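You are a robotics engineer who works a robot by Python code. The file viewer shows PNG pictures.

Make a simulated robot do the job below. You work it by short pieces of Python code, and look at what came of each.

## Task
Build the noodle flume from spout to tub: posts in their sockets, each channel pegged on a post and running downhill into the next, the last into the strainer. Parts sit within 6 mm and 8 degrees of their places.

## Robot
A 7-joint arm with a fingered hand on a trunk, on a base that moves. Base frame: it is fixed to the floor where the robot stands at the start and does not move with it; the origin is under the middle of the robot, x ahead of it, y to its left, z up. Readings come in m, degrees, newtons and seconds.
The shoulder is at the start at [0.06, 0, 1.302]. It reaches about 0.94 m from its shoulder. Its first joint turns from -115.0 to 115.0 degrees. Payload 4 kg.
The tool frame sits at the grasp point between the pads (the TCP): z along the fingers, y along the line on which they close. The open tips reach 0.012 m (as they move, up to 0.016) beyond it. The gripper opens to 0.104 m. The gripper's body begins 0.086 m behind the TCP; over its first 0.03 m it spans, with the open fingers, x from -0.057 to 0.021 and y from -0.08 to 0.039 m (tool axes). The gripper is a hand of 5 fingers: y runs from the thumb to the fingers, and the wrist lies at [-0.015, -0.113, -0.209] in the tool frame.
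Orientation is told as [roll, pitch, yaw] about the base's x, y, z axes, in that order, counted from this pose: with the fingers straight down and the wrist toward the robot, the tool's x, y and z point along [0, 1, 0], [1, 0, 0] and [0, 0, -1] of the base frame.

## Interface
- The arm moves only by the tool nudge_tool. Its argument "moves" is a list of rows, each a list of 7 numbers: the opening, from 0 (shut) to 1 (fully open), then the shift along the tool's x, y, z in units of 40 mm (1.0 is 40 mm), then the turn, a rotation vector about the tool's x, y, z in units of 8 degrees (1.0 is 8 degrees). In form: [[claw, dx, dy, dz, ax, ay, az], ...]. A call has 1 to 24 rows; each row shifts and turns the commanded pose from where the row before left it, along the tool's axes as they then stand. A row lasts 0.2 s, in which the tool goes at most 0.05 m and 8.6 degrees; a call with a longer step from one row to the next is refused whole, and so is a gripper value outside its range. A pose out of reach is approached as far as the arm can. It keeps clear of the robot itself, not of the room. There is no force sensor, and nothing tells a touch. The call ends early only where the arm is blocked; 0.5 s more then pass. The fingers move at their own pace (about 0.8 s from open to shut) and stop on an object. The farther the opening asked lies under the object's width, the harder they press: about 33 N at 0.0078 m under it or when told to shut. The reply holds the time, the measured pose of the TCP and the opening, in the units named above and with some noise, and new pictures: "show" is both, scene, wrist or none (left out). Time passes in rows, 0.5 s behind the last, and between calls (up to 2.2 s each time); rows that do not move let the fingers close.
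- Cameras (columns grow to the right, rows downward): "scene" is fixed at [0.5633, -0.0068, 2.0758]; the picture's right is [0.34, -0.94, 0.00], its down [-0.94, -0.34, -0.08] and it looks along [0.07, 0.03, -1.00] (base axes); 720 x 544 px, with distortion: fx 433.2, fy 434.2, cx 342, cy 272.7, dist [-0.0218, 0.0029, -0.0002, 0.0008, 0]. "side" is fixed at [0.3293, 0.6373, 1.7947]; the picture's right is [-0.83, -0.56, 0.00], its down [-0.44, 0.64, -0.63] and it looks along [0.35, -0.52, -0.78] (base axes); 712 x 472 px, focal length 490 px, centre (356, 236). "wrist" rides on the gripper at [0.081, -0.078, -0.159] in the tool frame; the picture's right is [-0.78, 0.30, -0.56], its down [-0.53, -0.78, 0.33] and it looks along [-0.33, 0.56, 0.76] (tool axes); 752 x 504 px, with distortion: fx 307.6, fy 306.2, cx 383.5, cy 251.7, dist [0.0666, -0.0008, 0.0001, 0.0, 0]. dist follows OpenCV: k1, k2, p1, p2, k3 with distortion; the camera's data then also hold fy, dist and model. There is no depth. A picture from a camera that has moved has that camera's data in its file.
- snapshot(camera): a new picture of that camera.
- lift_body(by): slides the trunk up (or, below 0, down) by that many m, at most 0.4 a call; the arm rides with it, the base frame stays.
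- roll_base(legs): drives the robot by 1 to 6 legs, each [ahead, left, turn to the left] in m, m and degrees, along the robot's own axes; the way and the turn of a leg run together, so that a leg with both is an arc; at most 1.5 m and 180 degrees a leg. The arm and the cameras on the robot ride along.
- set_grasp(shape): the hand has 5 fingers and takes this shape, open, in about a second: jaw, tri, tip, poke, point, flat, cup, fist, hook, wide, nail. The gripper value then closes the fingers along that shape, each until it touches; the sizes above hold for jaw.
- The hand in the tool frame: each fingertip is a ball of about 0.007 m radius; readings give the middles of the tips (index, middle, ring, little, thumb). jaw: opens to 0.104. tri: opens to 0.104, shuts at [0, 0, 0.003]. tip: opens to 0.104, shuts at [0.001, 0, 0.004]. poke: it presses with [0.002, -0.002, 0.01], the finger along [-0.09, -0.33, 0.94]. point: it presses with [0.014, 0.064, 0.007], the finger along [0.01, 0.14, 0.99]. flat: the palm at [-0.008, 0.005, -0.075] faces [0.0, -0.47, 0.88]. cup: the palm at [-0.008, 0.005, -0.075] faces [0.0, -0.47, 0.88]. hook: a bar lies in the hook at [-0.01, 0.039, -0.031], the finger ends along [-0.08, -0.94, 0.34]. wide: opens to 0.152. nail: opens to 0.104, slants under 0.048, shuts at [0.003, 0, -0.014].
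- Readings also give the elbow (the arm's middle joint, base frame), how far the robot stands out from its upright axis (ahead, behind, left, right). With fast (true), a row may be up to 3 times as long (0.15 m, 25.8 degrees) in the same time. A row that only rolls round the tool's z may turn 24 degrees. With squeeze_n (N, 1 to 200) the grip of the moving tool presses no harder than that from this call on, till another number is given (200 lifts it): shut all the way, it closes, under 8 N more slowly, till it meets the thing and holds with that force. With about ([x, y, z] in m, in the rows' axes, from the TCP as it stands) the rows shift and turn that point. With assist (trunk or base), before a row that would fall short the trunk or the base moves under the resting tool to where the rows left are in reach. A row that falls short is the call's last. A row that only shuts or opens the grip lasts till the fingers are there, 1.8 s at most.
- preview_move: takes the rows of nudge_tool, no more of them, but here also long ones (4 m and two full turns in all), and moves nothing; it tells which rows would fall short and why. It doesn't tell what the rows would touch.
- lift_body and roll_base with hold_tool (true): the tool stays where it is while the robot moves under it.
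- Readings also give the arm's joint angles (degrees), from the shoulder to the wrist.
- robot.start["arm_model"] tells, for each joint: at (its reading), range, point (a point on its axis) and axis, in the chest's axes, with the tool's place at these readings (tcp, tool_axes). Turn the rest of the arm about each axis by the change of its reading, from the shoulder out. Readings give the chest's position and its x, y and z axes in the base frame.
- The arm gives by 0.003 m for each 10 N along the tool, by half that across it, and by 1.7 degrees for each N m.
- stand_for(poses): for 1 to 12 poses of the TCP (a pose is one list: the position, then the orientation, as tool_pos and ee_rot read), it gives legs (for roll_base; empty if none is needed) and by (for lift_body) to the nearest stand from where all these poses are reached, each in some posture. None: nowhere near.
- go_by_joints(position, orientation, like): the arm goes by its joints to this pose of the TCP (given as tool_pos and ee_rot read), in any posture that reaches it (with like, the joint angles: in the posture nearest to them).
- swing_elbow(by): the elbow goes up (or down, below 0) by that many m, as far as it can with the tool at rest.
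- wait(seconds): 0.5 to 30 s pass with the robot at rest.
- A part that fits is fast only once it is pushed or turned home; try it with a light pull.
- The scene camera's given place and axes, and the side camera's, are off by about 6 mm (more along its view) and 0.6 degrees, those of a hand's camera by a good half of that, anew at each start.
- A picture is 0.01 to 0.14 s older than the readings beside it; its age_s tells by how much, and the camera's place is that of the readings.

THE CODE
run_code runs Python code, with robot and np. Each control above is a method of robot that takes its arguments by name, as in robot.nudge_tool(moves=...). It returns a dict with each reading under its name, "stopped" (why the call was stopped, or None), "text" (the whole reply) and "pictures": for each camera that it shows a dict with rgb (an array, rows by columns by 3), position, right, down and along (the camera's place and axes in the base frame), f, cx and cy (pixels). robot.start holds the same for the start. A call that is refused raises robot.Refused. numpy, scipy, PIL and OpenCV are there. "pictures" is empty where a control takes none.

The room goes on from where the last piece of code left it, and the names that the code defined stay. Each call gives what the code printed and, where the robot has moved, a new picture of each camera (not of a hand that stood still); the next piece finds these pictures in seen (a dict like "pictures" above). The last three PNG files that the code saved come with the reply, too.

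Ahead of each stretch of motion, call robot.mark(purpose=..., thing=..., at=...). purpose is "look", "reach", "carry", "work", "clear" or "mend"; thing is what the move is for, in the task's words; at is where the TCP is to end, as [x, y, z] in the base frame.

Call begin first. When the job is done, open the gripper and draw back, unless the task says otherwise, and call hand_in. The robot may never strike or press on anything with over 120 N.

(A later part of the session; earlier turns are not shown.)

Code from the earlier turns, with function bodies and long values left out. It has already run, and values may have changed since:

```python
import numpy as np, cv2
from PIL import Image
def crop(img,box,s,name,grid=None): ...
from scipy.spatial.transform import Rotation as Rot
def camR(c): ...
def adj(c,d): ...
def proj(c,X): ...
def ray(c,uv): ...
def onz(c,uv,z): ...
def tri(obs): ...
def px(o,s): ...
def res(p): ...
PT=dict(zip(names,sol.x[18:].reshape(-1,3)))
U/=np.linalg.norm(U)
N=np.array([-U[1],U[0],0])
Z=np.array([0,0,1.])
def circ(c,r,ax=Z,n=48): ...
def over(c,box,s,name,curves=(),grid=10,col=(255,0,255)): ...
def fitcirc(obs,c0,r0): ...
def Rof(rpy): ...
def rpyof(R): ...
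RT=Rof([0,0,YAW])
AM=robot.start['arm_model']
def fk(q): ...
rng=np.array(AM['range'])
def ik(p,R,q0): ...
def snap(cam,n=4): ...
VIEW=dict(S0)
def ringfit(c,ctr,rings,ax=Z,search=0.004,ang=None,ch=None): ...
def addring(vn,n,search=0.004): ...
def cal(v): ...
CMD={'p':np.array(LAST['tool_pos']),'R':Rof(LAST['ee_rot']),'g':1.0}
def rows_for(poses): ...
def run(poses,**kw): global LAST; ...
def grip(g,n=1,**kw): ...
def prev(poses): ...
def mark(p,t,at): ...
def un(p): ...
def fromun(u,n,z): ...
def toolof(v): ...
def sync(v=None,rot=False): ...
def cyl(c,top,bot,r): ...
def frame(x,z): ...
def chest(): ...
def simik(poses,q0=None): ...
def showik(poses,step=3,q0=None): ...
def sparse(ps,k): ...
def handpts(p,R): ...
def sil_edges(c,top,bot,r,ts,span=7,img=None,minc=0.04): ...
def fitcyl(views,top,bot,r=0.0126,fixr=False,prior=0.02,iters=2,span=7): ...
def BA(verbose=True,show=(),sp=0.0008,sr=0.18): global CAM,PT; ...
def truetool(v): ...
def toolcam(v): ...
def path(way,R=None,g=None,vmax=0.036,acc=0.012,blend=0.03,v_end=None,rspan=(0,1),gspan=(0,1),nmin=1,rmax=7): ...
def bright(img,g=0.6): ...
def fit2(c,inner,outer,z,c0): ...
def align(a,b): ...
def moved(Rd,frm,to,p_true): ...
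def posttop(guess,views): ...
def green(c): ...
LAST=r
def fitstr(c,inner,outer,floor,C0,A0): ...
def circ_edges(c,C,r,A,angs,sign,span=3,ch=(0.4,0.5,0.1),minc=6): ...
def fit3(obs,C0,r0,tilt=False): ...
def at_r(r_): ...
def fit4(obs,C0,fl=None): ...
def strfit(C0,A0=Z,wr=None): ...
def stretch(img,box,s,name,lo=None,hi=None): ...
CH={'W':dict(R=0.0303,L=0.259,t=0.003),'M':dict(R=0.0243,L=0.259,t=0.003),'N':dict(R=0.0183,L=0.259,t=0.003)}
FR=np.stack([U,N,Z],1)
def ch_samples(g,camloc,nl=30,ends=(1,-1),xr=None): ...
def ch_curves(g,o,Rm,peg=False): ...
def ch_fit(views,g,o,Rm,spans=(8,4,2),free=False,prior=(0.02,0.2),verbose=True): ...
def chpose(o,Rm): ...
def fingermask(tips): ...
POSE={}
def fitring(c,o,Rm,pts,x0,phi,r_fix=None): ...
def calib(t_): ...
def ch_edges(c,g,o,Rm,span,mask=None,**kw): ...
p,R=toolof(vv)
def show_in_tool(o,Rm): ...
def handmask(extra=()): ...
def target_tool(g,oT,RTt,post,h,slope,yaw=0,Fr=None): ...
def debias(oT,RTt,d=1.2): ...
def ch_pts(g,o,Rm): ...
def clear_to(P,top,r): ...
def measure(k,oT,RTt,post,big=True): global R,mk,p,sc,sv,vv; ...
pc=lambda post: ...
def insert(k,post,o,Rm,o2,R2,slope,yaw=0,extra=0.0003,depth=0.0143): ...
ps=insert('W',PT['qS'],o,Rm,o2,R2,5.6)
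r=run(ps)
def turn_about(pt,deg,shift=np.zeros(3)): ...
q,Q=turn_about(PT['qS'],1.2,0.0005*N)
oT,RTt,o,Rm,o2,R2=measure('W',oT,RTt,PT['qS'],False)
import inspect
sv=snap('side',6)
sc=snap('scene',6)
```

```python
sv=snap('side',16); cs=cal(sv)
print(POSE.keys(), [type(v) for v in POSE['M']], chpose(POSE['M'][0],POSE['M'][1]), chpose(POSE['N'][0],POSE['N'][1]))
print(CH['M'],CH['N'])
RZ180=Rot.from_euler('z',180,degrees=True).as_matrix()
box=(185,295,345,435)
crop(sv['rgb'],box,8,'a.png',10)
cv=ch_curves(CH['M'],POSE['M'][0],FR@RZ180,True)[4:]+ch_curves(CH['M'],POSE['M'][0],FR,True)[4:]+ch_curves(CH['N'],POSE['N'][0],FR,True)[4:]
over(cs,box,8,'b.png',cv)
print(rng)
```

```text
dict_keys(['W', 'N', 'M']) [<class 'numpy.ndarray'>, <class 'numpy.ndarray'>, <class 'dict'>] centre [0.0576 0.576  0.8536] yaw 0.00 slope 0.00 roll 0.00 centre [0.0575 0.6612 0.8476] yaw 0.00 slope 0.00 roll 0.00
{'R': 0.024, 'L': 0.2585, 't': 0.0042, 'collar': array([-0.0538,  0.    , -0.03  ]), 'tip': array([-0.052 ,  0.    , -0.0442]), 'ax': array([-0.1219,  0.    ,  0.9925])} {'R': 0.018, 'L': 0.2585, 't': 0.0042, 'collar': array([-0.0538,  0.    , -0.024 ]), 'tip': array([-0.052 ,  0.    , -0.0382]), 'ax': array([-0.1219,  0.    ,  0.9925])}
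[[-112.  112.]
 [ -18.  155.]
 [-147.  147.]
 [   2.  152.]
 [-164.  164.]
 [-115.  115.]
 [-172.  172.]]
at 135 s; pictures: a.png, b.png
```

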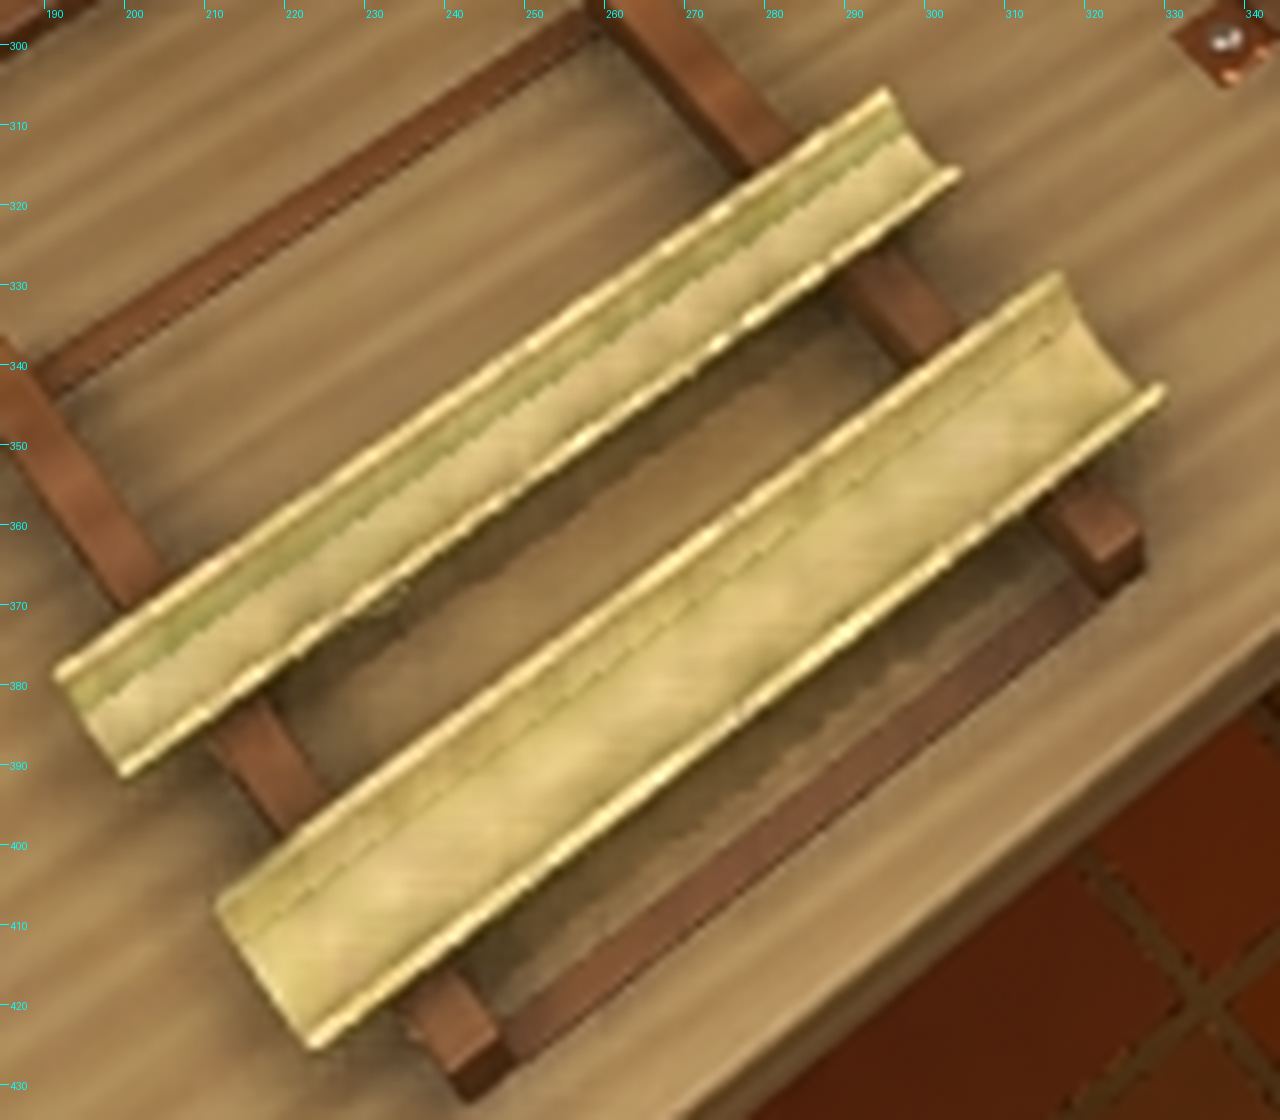

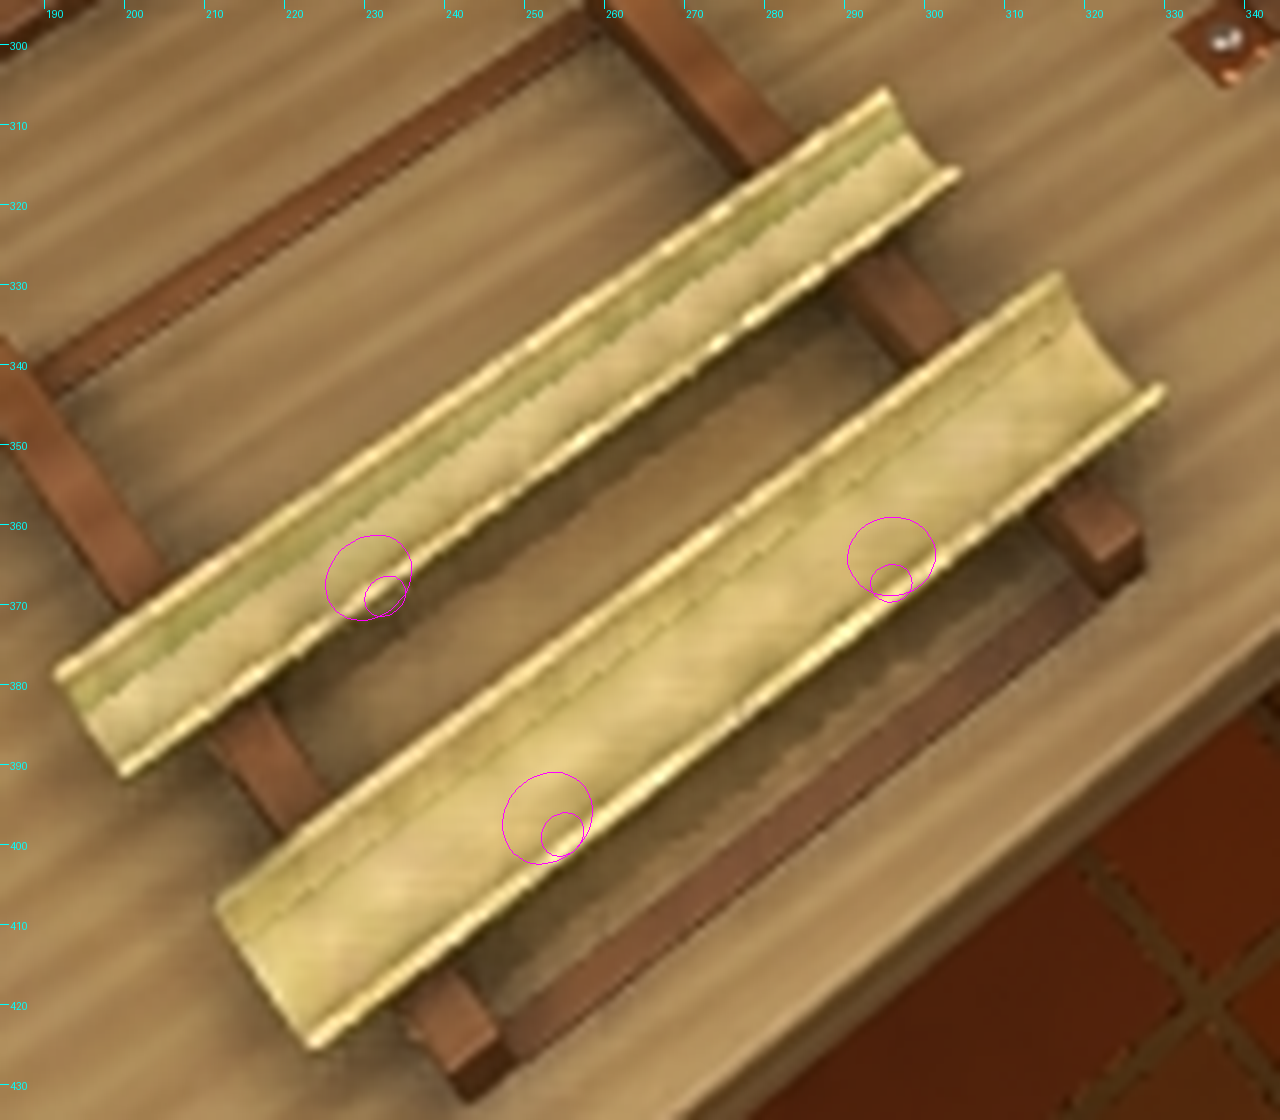

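```python
def walk(o,name,d=0):
    if isinstance(o,dict):
        if 'rgb' in o and 'position' in o: yield name,o
        elif d<2:
            for k,v in o.items(): yield from walk(v,name+'[%r]'%(k,),d+1)
    elif isinstance(o,(list,tuple)) and d<2 and len(o)<50:
        for i,v in enumerate(o): yield from walk(v,name+'[%d]'%i,d+1)
seen_ids=set(); WV=[]
for k,v in list(globals().items()):
    if k.startswith('__'): continue
    for nme,o in walk(v,k):
        if o['rgb'].shape[1]==752 and id(o['rgb']) not in seen_ids:
            seen_ids.add(id(o['rgb'])); WV.append((nme,o)); print(nme,un(np.array(o['position'])).round(3),o.get('key'),o.get('name'))
```

```text
seen['wrist'] [0.396 0.855 1.119] None None
v [0.495 0.722 1.028] None wrist
P['wrist'] [0.777 0.305 1.406] None None
S0['wrist'] [0.777 0.305 1.406] wrist wrist
c [-0.045  0.672  1.039] w10 wrist
VIEW['w1'] [0.563 0.468 1.406] w1 wrist
VIEW['w2'] [0.396 0.567 1.177] w2 wrist
VIEW['w3'] [-0.083  0.848  1.182] w3 wrist
VIEW['w4'] [0.491 0.722 1.119] w4 wrist
VIEW['w5'] [0.142 0.828 0.928] w5 wrist
VIEW['w6'] [0.253 0.574 1.15 ] w6 wrist
VIEW['w7'] [0.329 0.575 1.106] w7 wrist
VIEW['w8'] [0.477 0.819 1.017] w8 wrist
VIEW['w9'] [0.018 0.418 1.021] w9 wrist
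vv [0.396 0.855 1.119] None wrist
E[0][0] [0.36  0.863 1.101] None wrist
vA [0.664 0.598 1.01 ] None wrist
v1 [0.511 0.859 1.041] None wrist
tc [ 0.668  0.092 -0.153] None wrist
cb [0.484 0.822 1.011] w8 wrist
at 135 s; pictures: none, as the robot has not moved
```

```python
ims=[]
for key in ['w9','w6','w7','w1']:
    c=cal(VIEW[key]); c['rgb']=VIEW[key]['rgb']
    cv=ch_curves(CH['M'],POSE['M'][0],FR@RZ180,True)+ch_curves(CH['M'],POSE['M'][0],FR,True)[4:]
    P_=np.atleast_2d(proj(c,np.vstack(cv))); print(key,P_.min(0),P_.max(0))
c=cal(VIEW['w9']); c['rgb']=VIEW['w9']['rgb']
cv=ch_curves(CH['M'],POSE['M'][0],FR@RZ180,True)[4:]+ch_curves(CH['M'],POSE['M'][0],FR,True)[4:]
over(c,(0,0,752,504),2,'a.png',cv,grid=50)
for q in cv: print(np.atleast_2d(proj(c,q)).mean(0))
```

```text
w9 [-59.7367 200.0975] [409.903  438.7224]
w6 [-2401.2323  -155.4162] [ 51.4014 400.7415]
w7 [-4611.5343 -1371.9518] [52941.665 13186.887]
w1 [-1250.8153  -211.3689] [-187.8589  160.4439]
[303.8918 388.7922]
[291.8104 397.5776]
[151.8343 323.7655]
[146.6935 338.2297]
at 135 s; pictures: a.png
```

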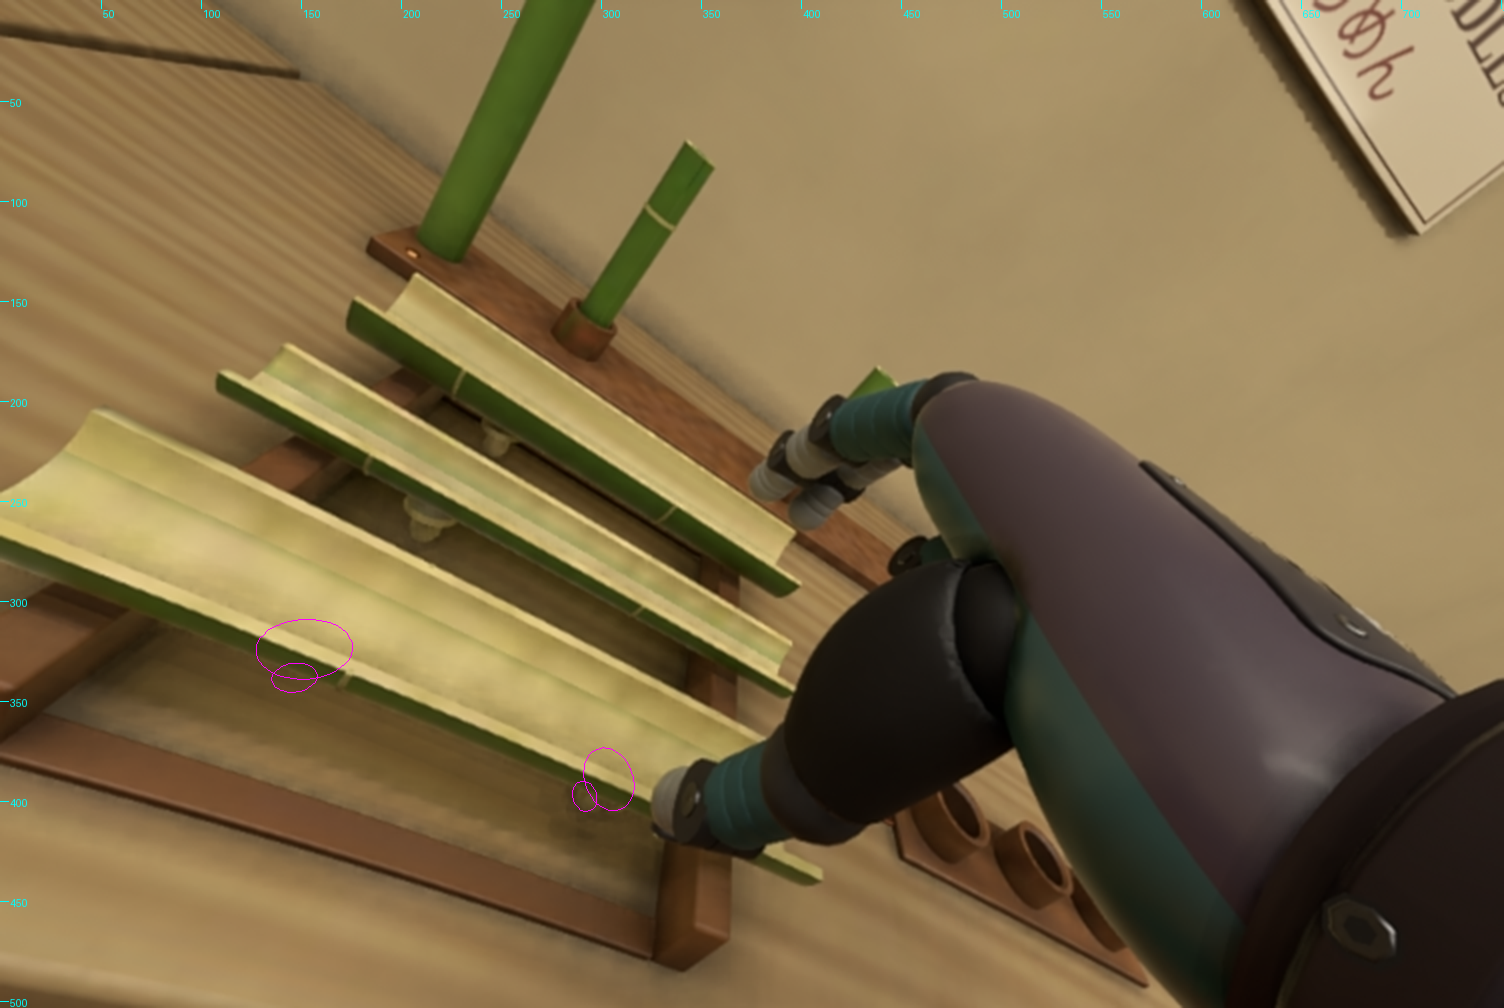

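```python
img=np.clip((VIEW['w9']['rgb']/255.)**0.6*255*1.1,0,255).astype(np.uint8)
crop(img,(110,290,340,430),6,'a.png',10)
c2=dict(c); c2['rgb']=img
over(c2,(110,290,340,430),6,'b.png',cv)
```

```text
at 135 s; pictures: a.png, b.png
```

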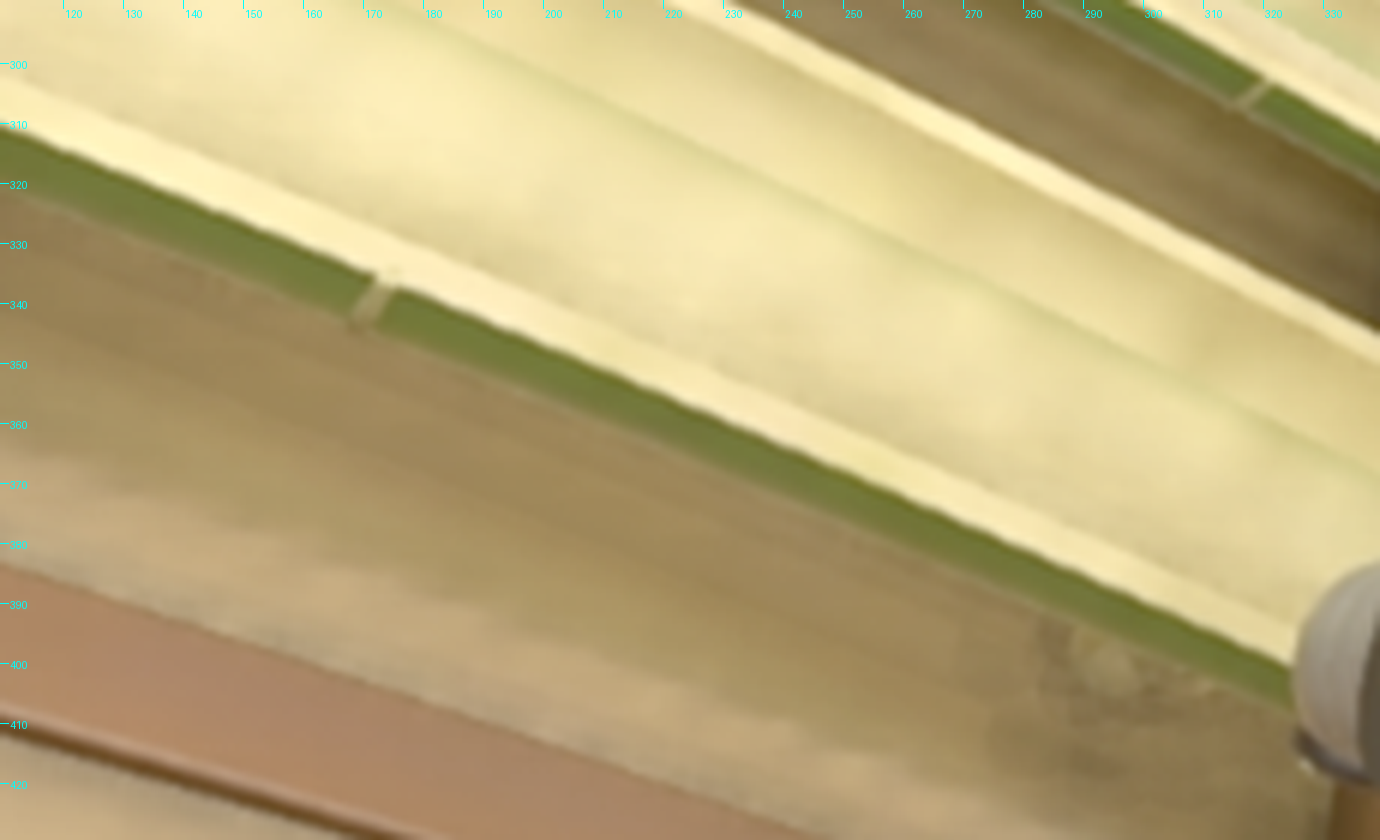

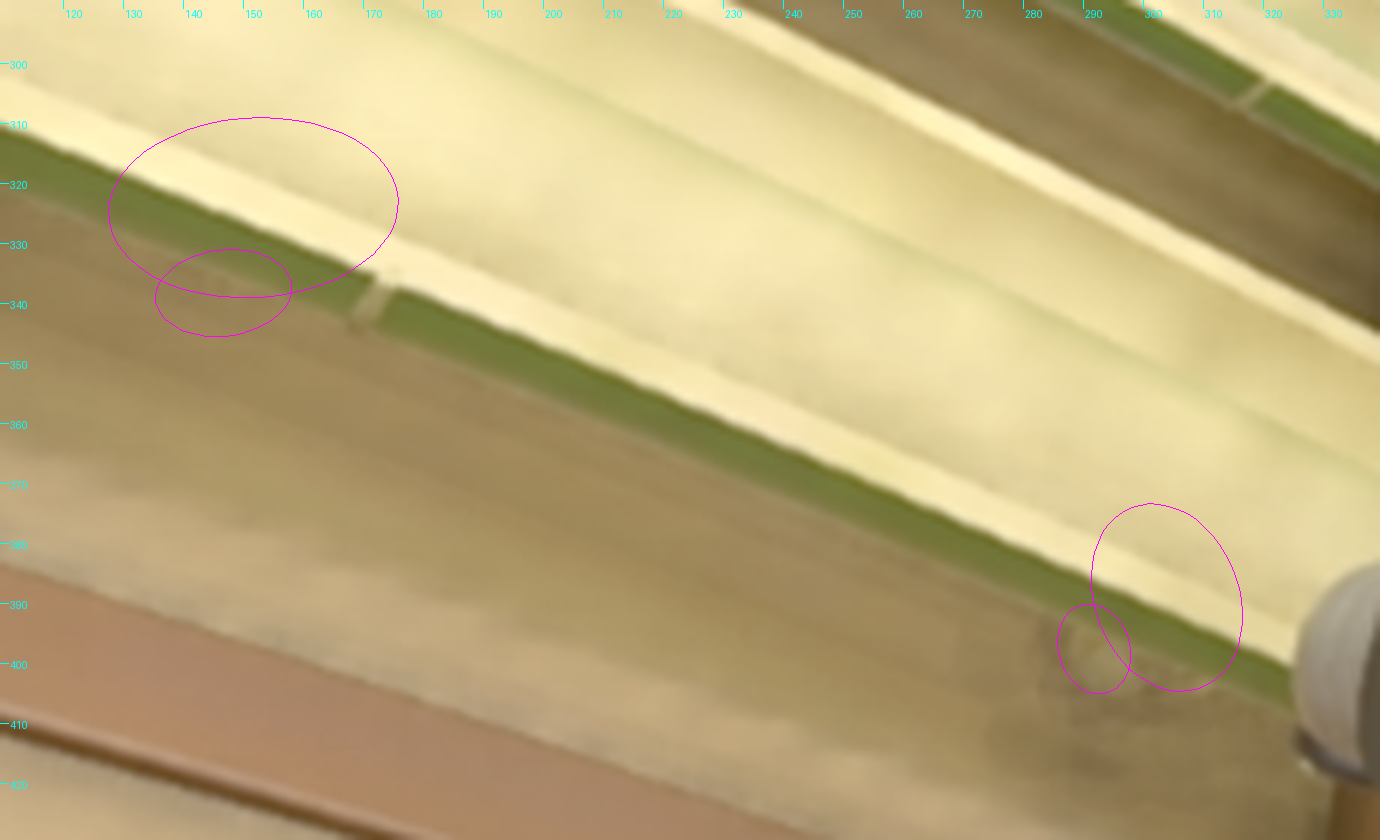

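```python
print(AM['axis'],AM['at']); print(AM['point'],AM['tcp'],AM['tool_axes'])
def Rz(d): return Rot.from_euler('z',d,degrees=True).as_matrix()
gM=POSE['M'][0]+0.025*U-0.0015*Z
print(un(gM))
def seq(p0,p1,y0,y1,n=20,R0=None):
    R0=RT if R0 is None else R0
    return [(p0+(p1-p0)*t,Rz(y0+(y1-y0)*t)@R0,0) for t in np.linspace(0,1,n)]
p0=fromun(0.4675,0.934,1.02); 
for sg in (1,-1):
    print('dir',sg); q=showik(seq(p0,gM+0.08*Z,0,180*sg),2)
```

```text
[[0.0005, -0.0003, -1.0], [0.9673, 0.2535, 0.0004], [0.051, -0.1963, 0.9792], [0.892, 0.4499, 0.0437], [0.4007, -0.7424, -0.5368], [0.7983, -0.0045, 0.6022], [0.6022, -0.0002, -0.7984]] [75.32, 11.72, 12.33, 111.07, 42.57, 47.93, -90.27]
[[0.0594, 0.0003, -0.0999], [0.0594, 0.0004, 0.0001], [0.0647, -0.0202, 0.103], [0.0772, -0.0683, 0.3429], [0.1221, -0.1515, 0.2827], [0.2175, -0.3282, 0.155], [0.2596, -0.3282, 0.0991]] [0.3311, -0.3132, -0.0542] [[0.0, 1.0, -0.0003], [1.0, 0.0, 0.0005], [0.0005, -0.0003, -1.0]]
[0.0826 0.576  0.8521]
dir 1
0 [ 13.  62.  -5.  71.  50.  16. -59.] 0.0 elbow [0.4  0.58 1.47] wrist [0.48 0.82 1.23]
2 [ 23.  60.  11.  78.  46.  18. -81.] 0.0 elbow [0.45 0.56 1.48] wrist [0.48 0.79 1.22]
4 [ 27.  61.  18.  82.  41.  24. -95.] 0.0 elbow [0.47 0.55 1.47] wrist [0.47 0.78 1.21]
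6 [  28.   61.   21.   84.   35.   31. -105.] 0.0 elbow [0.47 0.55 1.47] wrist [0.45 0.77 1.2 ]
8 [  26.   62.   23.   86.   28.   38. -114.] 0.0 elbow [0.47 0.56 1.47] wrist [0.42 0.77 1.19]
10 [  22.   63.   24.   87.   22.   44. -121.] 0.0 elbow [0.45 0.57 1.46] wrist [0.38 0.77 1.18]
12 [  16.   64.   25.   87.   15.   49. -127.] 0.0 elbow [0.42 0.58 1.45] wrist [0.32 0.77 1.17]
14 [   9.   66.   25.   87.    8.   53. -132.] 0.0 elbow [0.38 0.59 1.45] wrist [0.26 0.76 1.16]
16 [   1.   67.   26.   87.    1.   56. -136.] 0.0 elbow [0.34 0.6  1.44] wrist [0.18 0.74 1.16]
18 [  -8.   69.   27.   86.   -6.   59. -140.] 0.0 elbow [0.28 0.6  1.43] wrist [0.11 0.71 1.15]
19 [ -13.   70.   28.   85.   -9.   61. -142.] 0.0 elbow [0.26 0.6  1.42] wrist [0.07 0.69 1.14]
dir -1
0 [ 13.  62.  -5.  71.  50.  16. -59.] 0.0 elbow [0.4  0.58 1.47] wrist [0.48 0.82 1.23]
2 [ -3.  58. -17.  84.  60.   5. -41.] 0.0 elbow [0.31 0.57 1.49] wrist [0.4  0.78 1.22]
4 [-32.  68. -47.  91.  64.  13.  -4.] 0.0 elbow [0.16 0.55 1.44] wrist [0.33 0.76 1.21]
6 [-50.  81. -64.  92.  59.  30.  35.] 0.0 elbow [0.06 0.5  1.35] wrist [0.26 0.75 1.2 ]
8 [-59.  89. -71.  90.  54.  48.  64.] 0.0 elbow [0.03 0.46 1.31] wrist [0.2  0.74 1.19]
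10 [-63.  92. -72.  86.  52.  65.  86.] 0.0 elbow [0.02 0.43 1.29] wrist [0.15 0.74 1.18]
12 [-65.  93. -72.  82.  53.  79. 106.] 0.0 elbow [0.01 0.42 1.29] wrist [0.11 0.74 1.17]
14 [-66.  92. -69.  80.  57.  89. 125.] 0.0 elbow [0.01 0.42 1.29] wrist [0.09 0.74 1.16]
16 [-67.  91. -66.  80.  64.  96. 143.] 0.0 elbow [0.01 0.41 1.3 ] wrist [0.08 0.73 1.16]
18 [-69.  89. -62.  83.  72.  97. 161.] 0.0 elbow [0.   0.4  1.31] wrist [0.07 0.7  1.15]
19 [-71.  88. -60.  85.  77.  97. 169.] 0.0 elbow [0.   0.39 1.31] wrist [0.07 0.69 1.14]
at 135 s; pictures: none, as the robot has not moved
```

```python
pU=CMD['p']+0.05*Z
mark('clear','wide channel',pU)
ps=[(CMD['p'],CMD['R'],0.73)]
g0=CMD['g']; CMD['g']=0.73
ps+=path([pU],acc=0.01)
CMD['g']=g0
run(ps)
sv=snap('side',6); sc=snap('scene',6); vv=snap('wrist',4)
oW=fromun(0.4935,0.9336,0.956); RW=FR@Rot.from_euler('ZYX',[0,7,0],degrees=True).as_matrix()
oW,RW,_=ch_fit([(cal(sv),dict(nl=40)),(cal(sc),dict(nl=40))],CH['W'],oW,RW,spans=(2.5,1.5,1))
print(chpose(oW,RW),((un(oW+RW@CH['W']['tip'])-un(PT['qS']))*1000).round(1))
o3,R3,_=ch_fit([(cal(vv),dict(mask=fingermask(LAST['fingertips']),nl=45))],CH['W'],oW,RW,spans=(6,3,1.5))
print(chpose(o3,R3),((un(o3+R3@CH['W']['tip'])-un(PT['qS']))*1000).round(1))
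over(cal(sv),(265,95,415,215),8,'a.png',[])
```

```text
t 137.2 rows 5 un [0.4689 0.935  1.0054] err mm [-0.   1.  -1.1] rot [3.2, -0.1, -13.8] cmd [  3.1  -0.3 -13.9] w 0.0758 q [17.1, 64.1, 0.1, 69.4, 50.2, 17.3, -61.8]
[85, 63] med 0.15 sd mm [0.3 0.2 0.3] deg [0.27 0.17 0.12] R,L 0.03 0.2585
centre [0.4951 0.9338 0.9549] yaw 0.94 slope 7.33 roll 0.16 [ -0.3   0.  -13.5]
[67] med 0.11 sd mm [0.2 0.3 0.9] deg [0.95 0.34 0.11] R,L 0.03 0.2585
centre [0.4947 0.9317 0.956 ] yaw 0.72 slope 7.07 roll -1.45 [ -0.5  -3.3 -12.6]
at 137 s; pictures: scene, wrist, side, a.png
```

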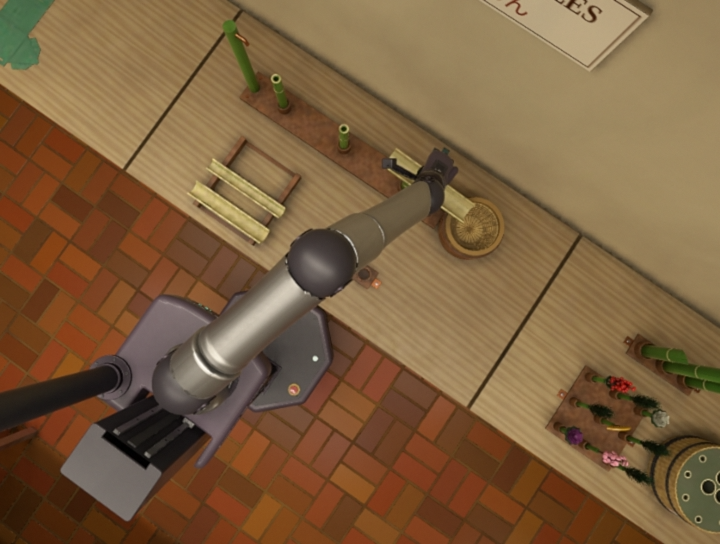

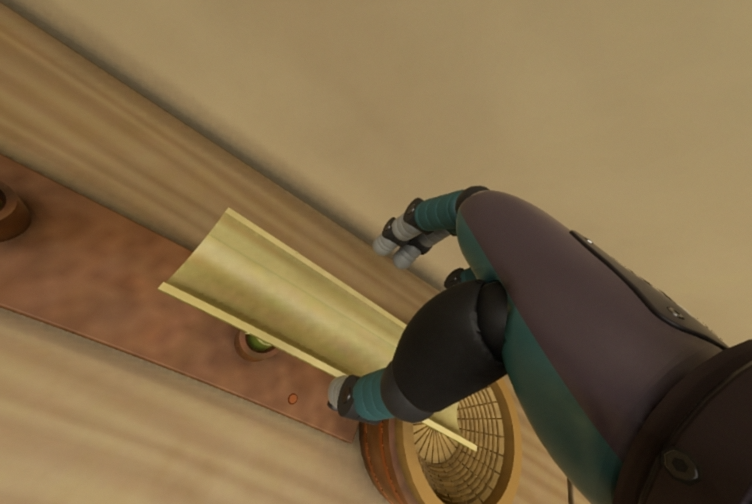

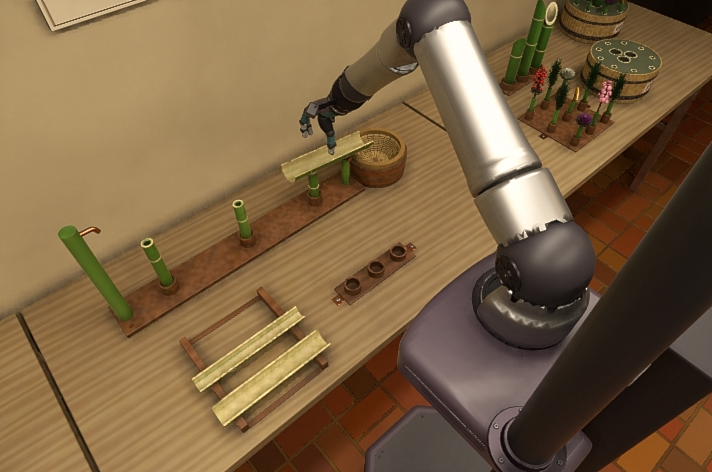

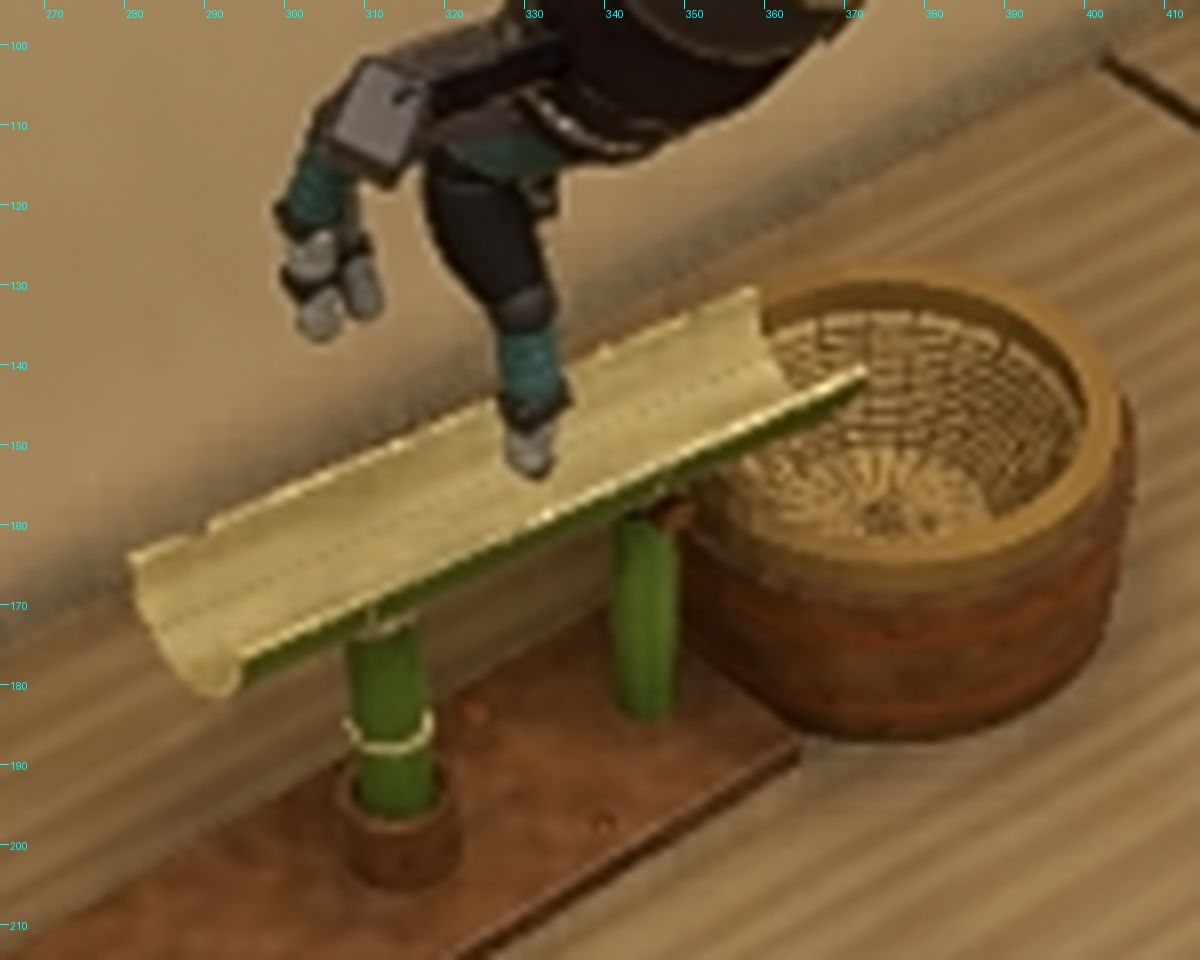

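```python
POSE['Wset']=(oW,RW)
RM=Rz(180)@RT
def resample(way,n,blend=0.05,ramp=4):
    pts=[CMD['p']]+[np.array(w,float) for w in way]; dense=[pts[0]]
    for i in range(1,len(pts)-1):
        a,b_,c=pts[i-1:i+2]; la,lc=np.linalg.norm(a-b_),np.linalg.norm(c-b_); bl=blend[i-1] if np.ndim(blend) else blend
        A=b_+(a-b_)/la*min(bl,la*(0.5 if i>1 else 0.95)); C=b_+(c-b_)/lc*min(bl,lc*(0.5 if i<len(pts)-2 else 0.95))
        for t in np.linspace(0,1,15): dense.append((1-t)**2*A+2*t*(1-t)*b_+t*t*C)
    dense.append(pts[-1]); dense=np.array(dense); s=np.r_[0,np.cumsum(np.linalg.norm(np.diff(dense,axis=0),axis=1)+1e-12)]
    k=np.arange(1,n+1); v=np.minimum(1,np.minimum(k/ramp,(n+1-k)/ramp)); f=np.cumsum(v)/v.sum()
    return np.array([[np.interp(fi*s[-1],s,dense[:,j]) for j in range(3)] for fi in f]),f
def turnpath(way,R1,deg,g,wts,blend=0.05,ramp=4):
    n=len(wts); P_,f=resample(way,n,blend,ramp); fr=np.cumsum(wts)/np.sum(wts)
    resid=Rot.from_matrix((Rz(deg)@CMD['R']).T@R1).as_rotvec()
    return [(P_[i],Rz(deg*fr[i])@CMD['R']@Rot.from_rotvec(resid*fr[i]).as_matrix(),CMD['g']+(g-CMD['g'])*f[i]) for i in range(n)]
hM=gM+0.03*Z
wts=np.r_[0.5,0.85,np.ones(20),0.75,0.35]
ps=turnpath([gM+0.12*Z,hM],RM,179,0.62,wts,blend=0.09)
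rows=np.array(rows_for(ps)); print(np.linalg.norm(rows[:,1:4],axis=1).max()*40,np.linalg.norm(rows[:,4:],axis=1).max()*8)
print([un(x[0]).round(3).tolist() for x in ps[::3]]); print(rpyof(ps[-1][1]))
showik(ps,4); prev(ps)
```

```text
27.96201192553135 7.973865806516966
[[0.464, 0.929, 1.006], [0.418, 0.887, 1.002], [0.356, 0.83, 0.996], [0.295, 0.773, 0.991], [0.234, 0.716, 0.986], [0.172, 0.659, 0.98], [0.112, 0.603, 0.965], [0.083, 0.577, 0.903]]
[  0.       0.     165.0592]
0 [ 19.  64.   3.  70.  49.  18. -66.] 0.0 elbow [0.43 0.57 1.46] wrist [0.5  0.82 1.21]
4 [ 27.  62.  16.  78.  42.  27. -92.] 0.0 elbow [0.47 0.55 1.47] wrist [0.48 0.79 1.21]
8 [  26.   61.   21.   86.   33.   37. -109.] 0.0 elbow [0.46 0.55 1.47] wrist [0.43 0.77 1.2 ]
12 [  19.   60.   24.   91.   22.   44. -121.] 0.0 elbow [0.43 0.56 1.48] wrist [0.34 0.75 1.19]
16 [   7.   61.   26.   94.   11.   49. -128.] 0.0 elbow [0.36 0.58 1.47] wrist [0.23 0.73 1.19]
20 [  -9.   70.   27.   88.   -1.   54. -136.] 0.0 elbow [0.28 0.6  1.42] wrist [0.1  0.69 1.13]
23 [ -15.   77.   25.   81.   -9.   59. -144.] 0.0 elbow [0.24 0.61 1.38] wrist [0.07 0.69 1.09]
every row is in reach
fingertips at the last pose, as now bent (base frame): [[0.648, 0.371, 0.877], [0.652, 0.387, 0.877], [0.707, 0.39, 0.937], [0.711, 0.401, 0.943], [0.738, 0.355, 0.878]]
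at 137 s; pictures: scene, wrist, side
```

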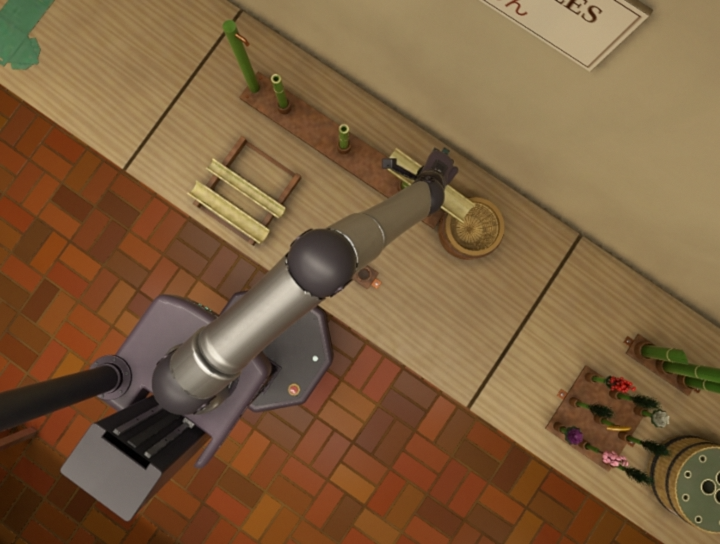

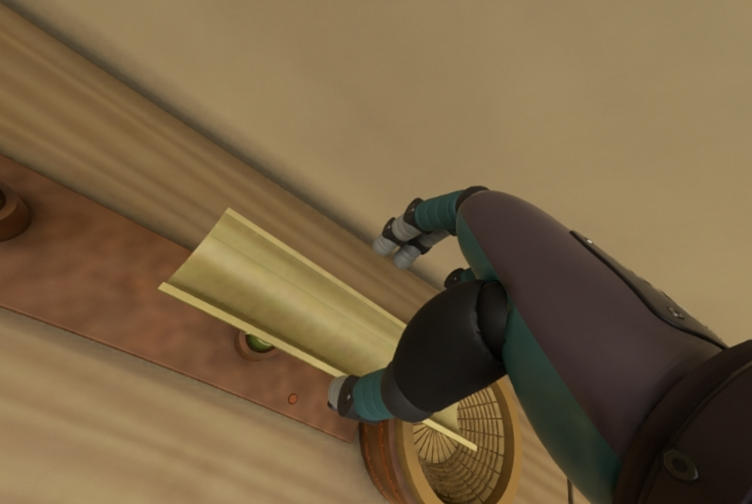

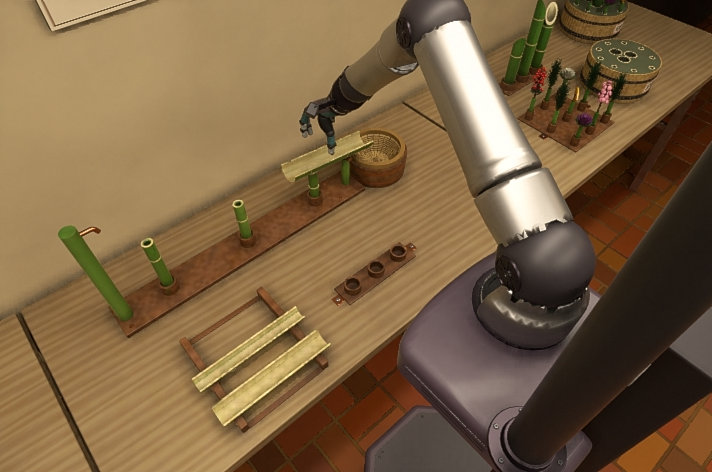

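```python
ps=turnpath([fromun(0.37,0.84,1.025),gM+0.12*Z,hM],RM,179,0.62,wts,blend=[0.06,0.09])
mark('reach','medium channel',gM)
run(ps)
vv=snap('wrist',5); sv=snap('side',5); sc=snap('scene',5)
p,R=toolof(vv); print('tool',un(p),rpyof(R),LAST['fingertips'])
RMr=FR@RZ180
oT=R.T@(POSE['M'][0]-p); RTt=R.T@RMr; show_in_tool(oT,RTt)
tc=toolcam(vv); mk=fingermask(LAST['fingertips'])
oT2,RT2,_=ch_fit([(tc,dict(mask=mk,nl=45))],CH['M'],oT,RTt,spans=(8,4,2,1.5)); show_in_tool(oT2,RT2); print(chpose(p+R@oT2,R@RT2))
over(tc,(0,100,600,504),2,'a.png',ch_curves(CH['M'],oT2,RT2,True),grid=50)
```

```text
t 143.2 rows 24 un [0.0832 0.5769 0.8815] err mm [ 0.7  0.8 -0.6] rot [0.2, -0.2, 165.1] cmd [  0.    0.  165.1] w 0.0646 q [-14.8, 76.4, 25.1, 81.2, -8.8, 58.6, -144.3]
tool [0.0848 0.5763 0.8809] [  0.1224  -0.309  164.9558] [[0.0093, 0.0398, 0.004], [-0.0089, 0.0402, 0.0032], [-0.0251, -0.0063, -0.0557], [-0.0361, -0.0082, -0.0616], [0.0002, -0.0402, 0.0026]]
in tool: centre [-0.0273  0.0002  0.0272] yaw 0.10 droop -0.12 roll -0.31
[51] med 0.16 sd mm [0.5 0.5 1.1] deg [1.42 0.57 0.19] R,L 0.024 0.2585
in tool: centre [-0.0241 -0.0015  0.0265] yaw 0.36 droop 0.36 roll -1.88
centre [0.0608 0.5777 0.8543] yaw -179.74 slope 0.48 roll -1.57
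at 143 s; pictures: scene, wrist, side, a.png
```

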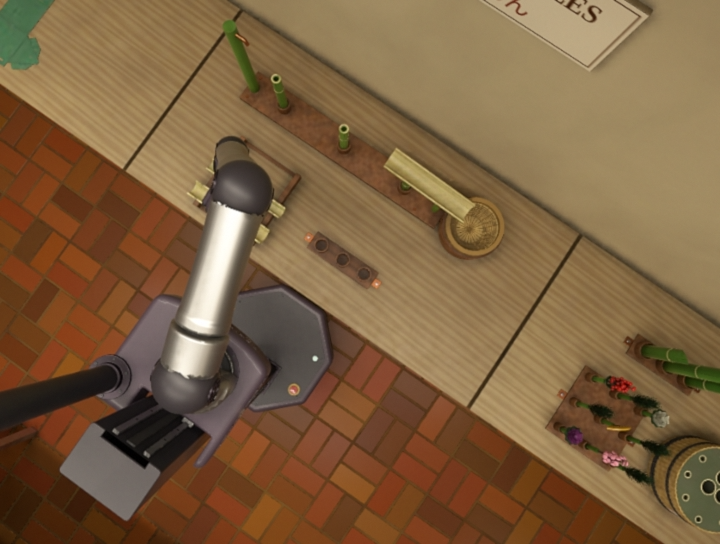

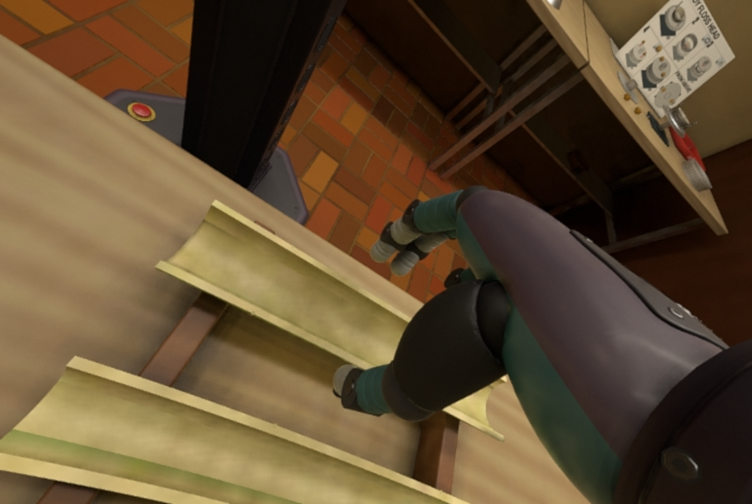

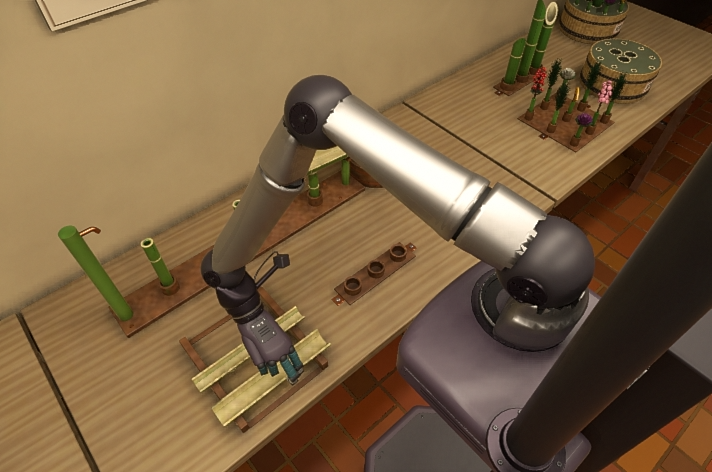

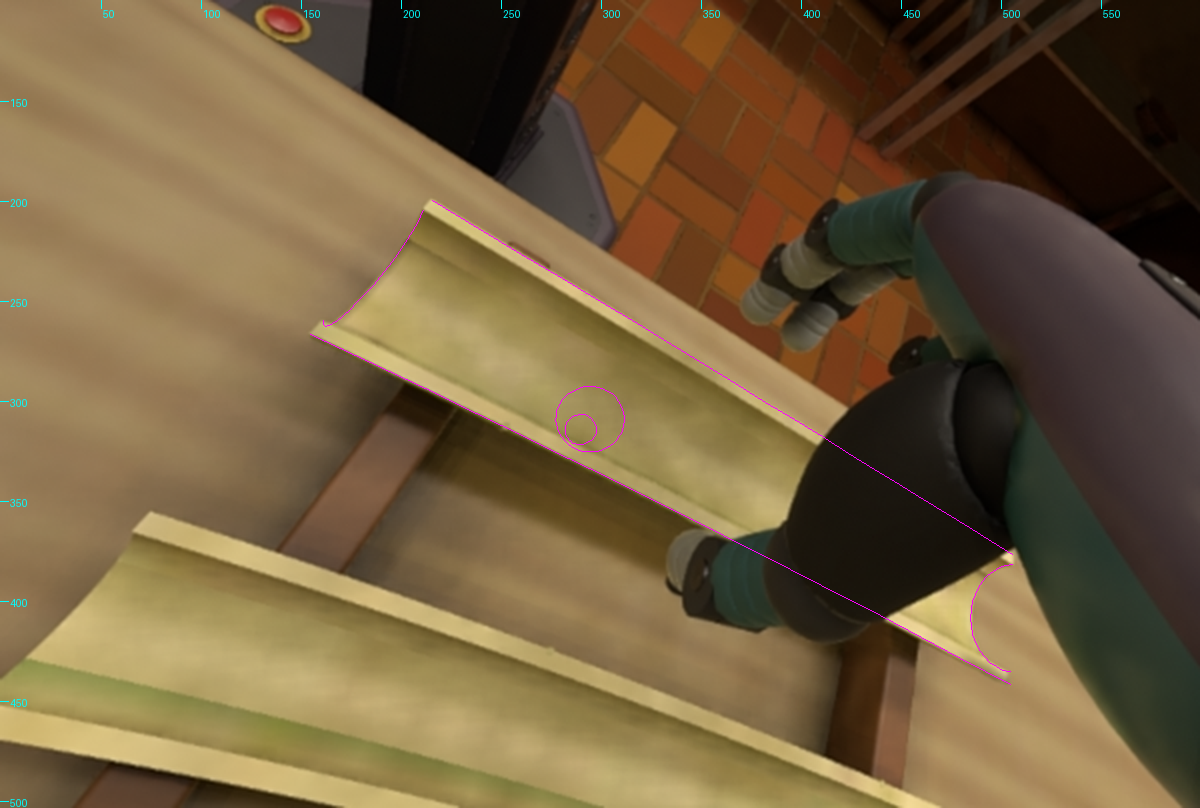

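```python
tg=CMD['p']+0.0008*N-0.0285*Z
ps=path([tg],acc=0.008)
run(ps+[(tg,CMD['R'],0.62),(tg,CMD['R'],0.0)],squeeze_n=12); print(LAST['fingertips'])
vv=snap('wrist',5); p,R=toolof(vv); print('tool',un(p),rpyof(R))
tc=toolcam(vv); mk=fingermask(LAST['fingertips'])
oT=R.T@(POSE['M'][0]+0.002*U-p); RTt=R.T@RMr; show_in_tool(oT,RTt)
oT,RTt,_=ch_fit([(tc,dict(mask=mk,nl=45))],CH['M'],oT,RTt,spans=(8,4,2,1.5)); show_in_tool(oT,RTt); print(chpose(p+R@oT,R@RTt))
over(tc,(100,100,600,504),2,'a.png',ch_curves(CH['M'],oT,RTt,True),grid=50)
```

```text
t 146.2 rows 5 un [0.0841 0.5751 0.8525] err mm [ 1.5 -1.7 -1.1] rot [0.2, -0.2, 165.1] cmd [  0.    0.  165.1] w 0.0422 q [-15.3, 80.6, 24.4, 78.0, -9.6, 57.6, -145.0]
[[0.0081, 0.0277, 0.0042], [-0.0079, 0.0273, 0.004], [-0.0257, -0.0068, -0.0622], [-0.0364, -0.0069, -0.068], [0.0004, -0.0304, 0.0042]]
tool [0.0833 0.5764 0.8508] [  0.0073  -0.2456 164.9286]
in tool: centre [-0.0237  0.0005 -0.0028] yaw 0.13 droop -0.01 roll -0.25
[39] med 0.12 sd mm [ 2.3  7.9 12. ] deg [7.78 0.55 0.3 ] R,L 0.024 0.2585
in tool: centre [-0.0261 -0.0073 -0.0158] yaw 0.03 droop 0.43 roll -10.04
centre [0.0572 0.5839 0.8666] yaw 179.90 slope 0.43 roll -9.79
at 146 s; pictures: scene, wrist, side, a.png
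```

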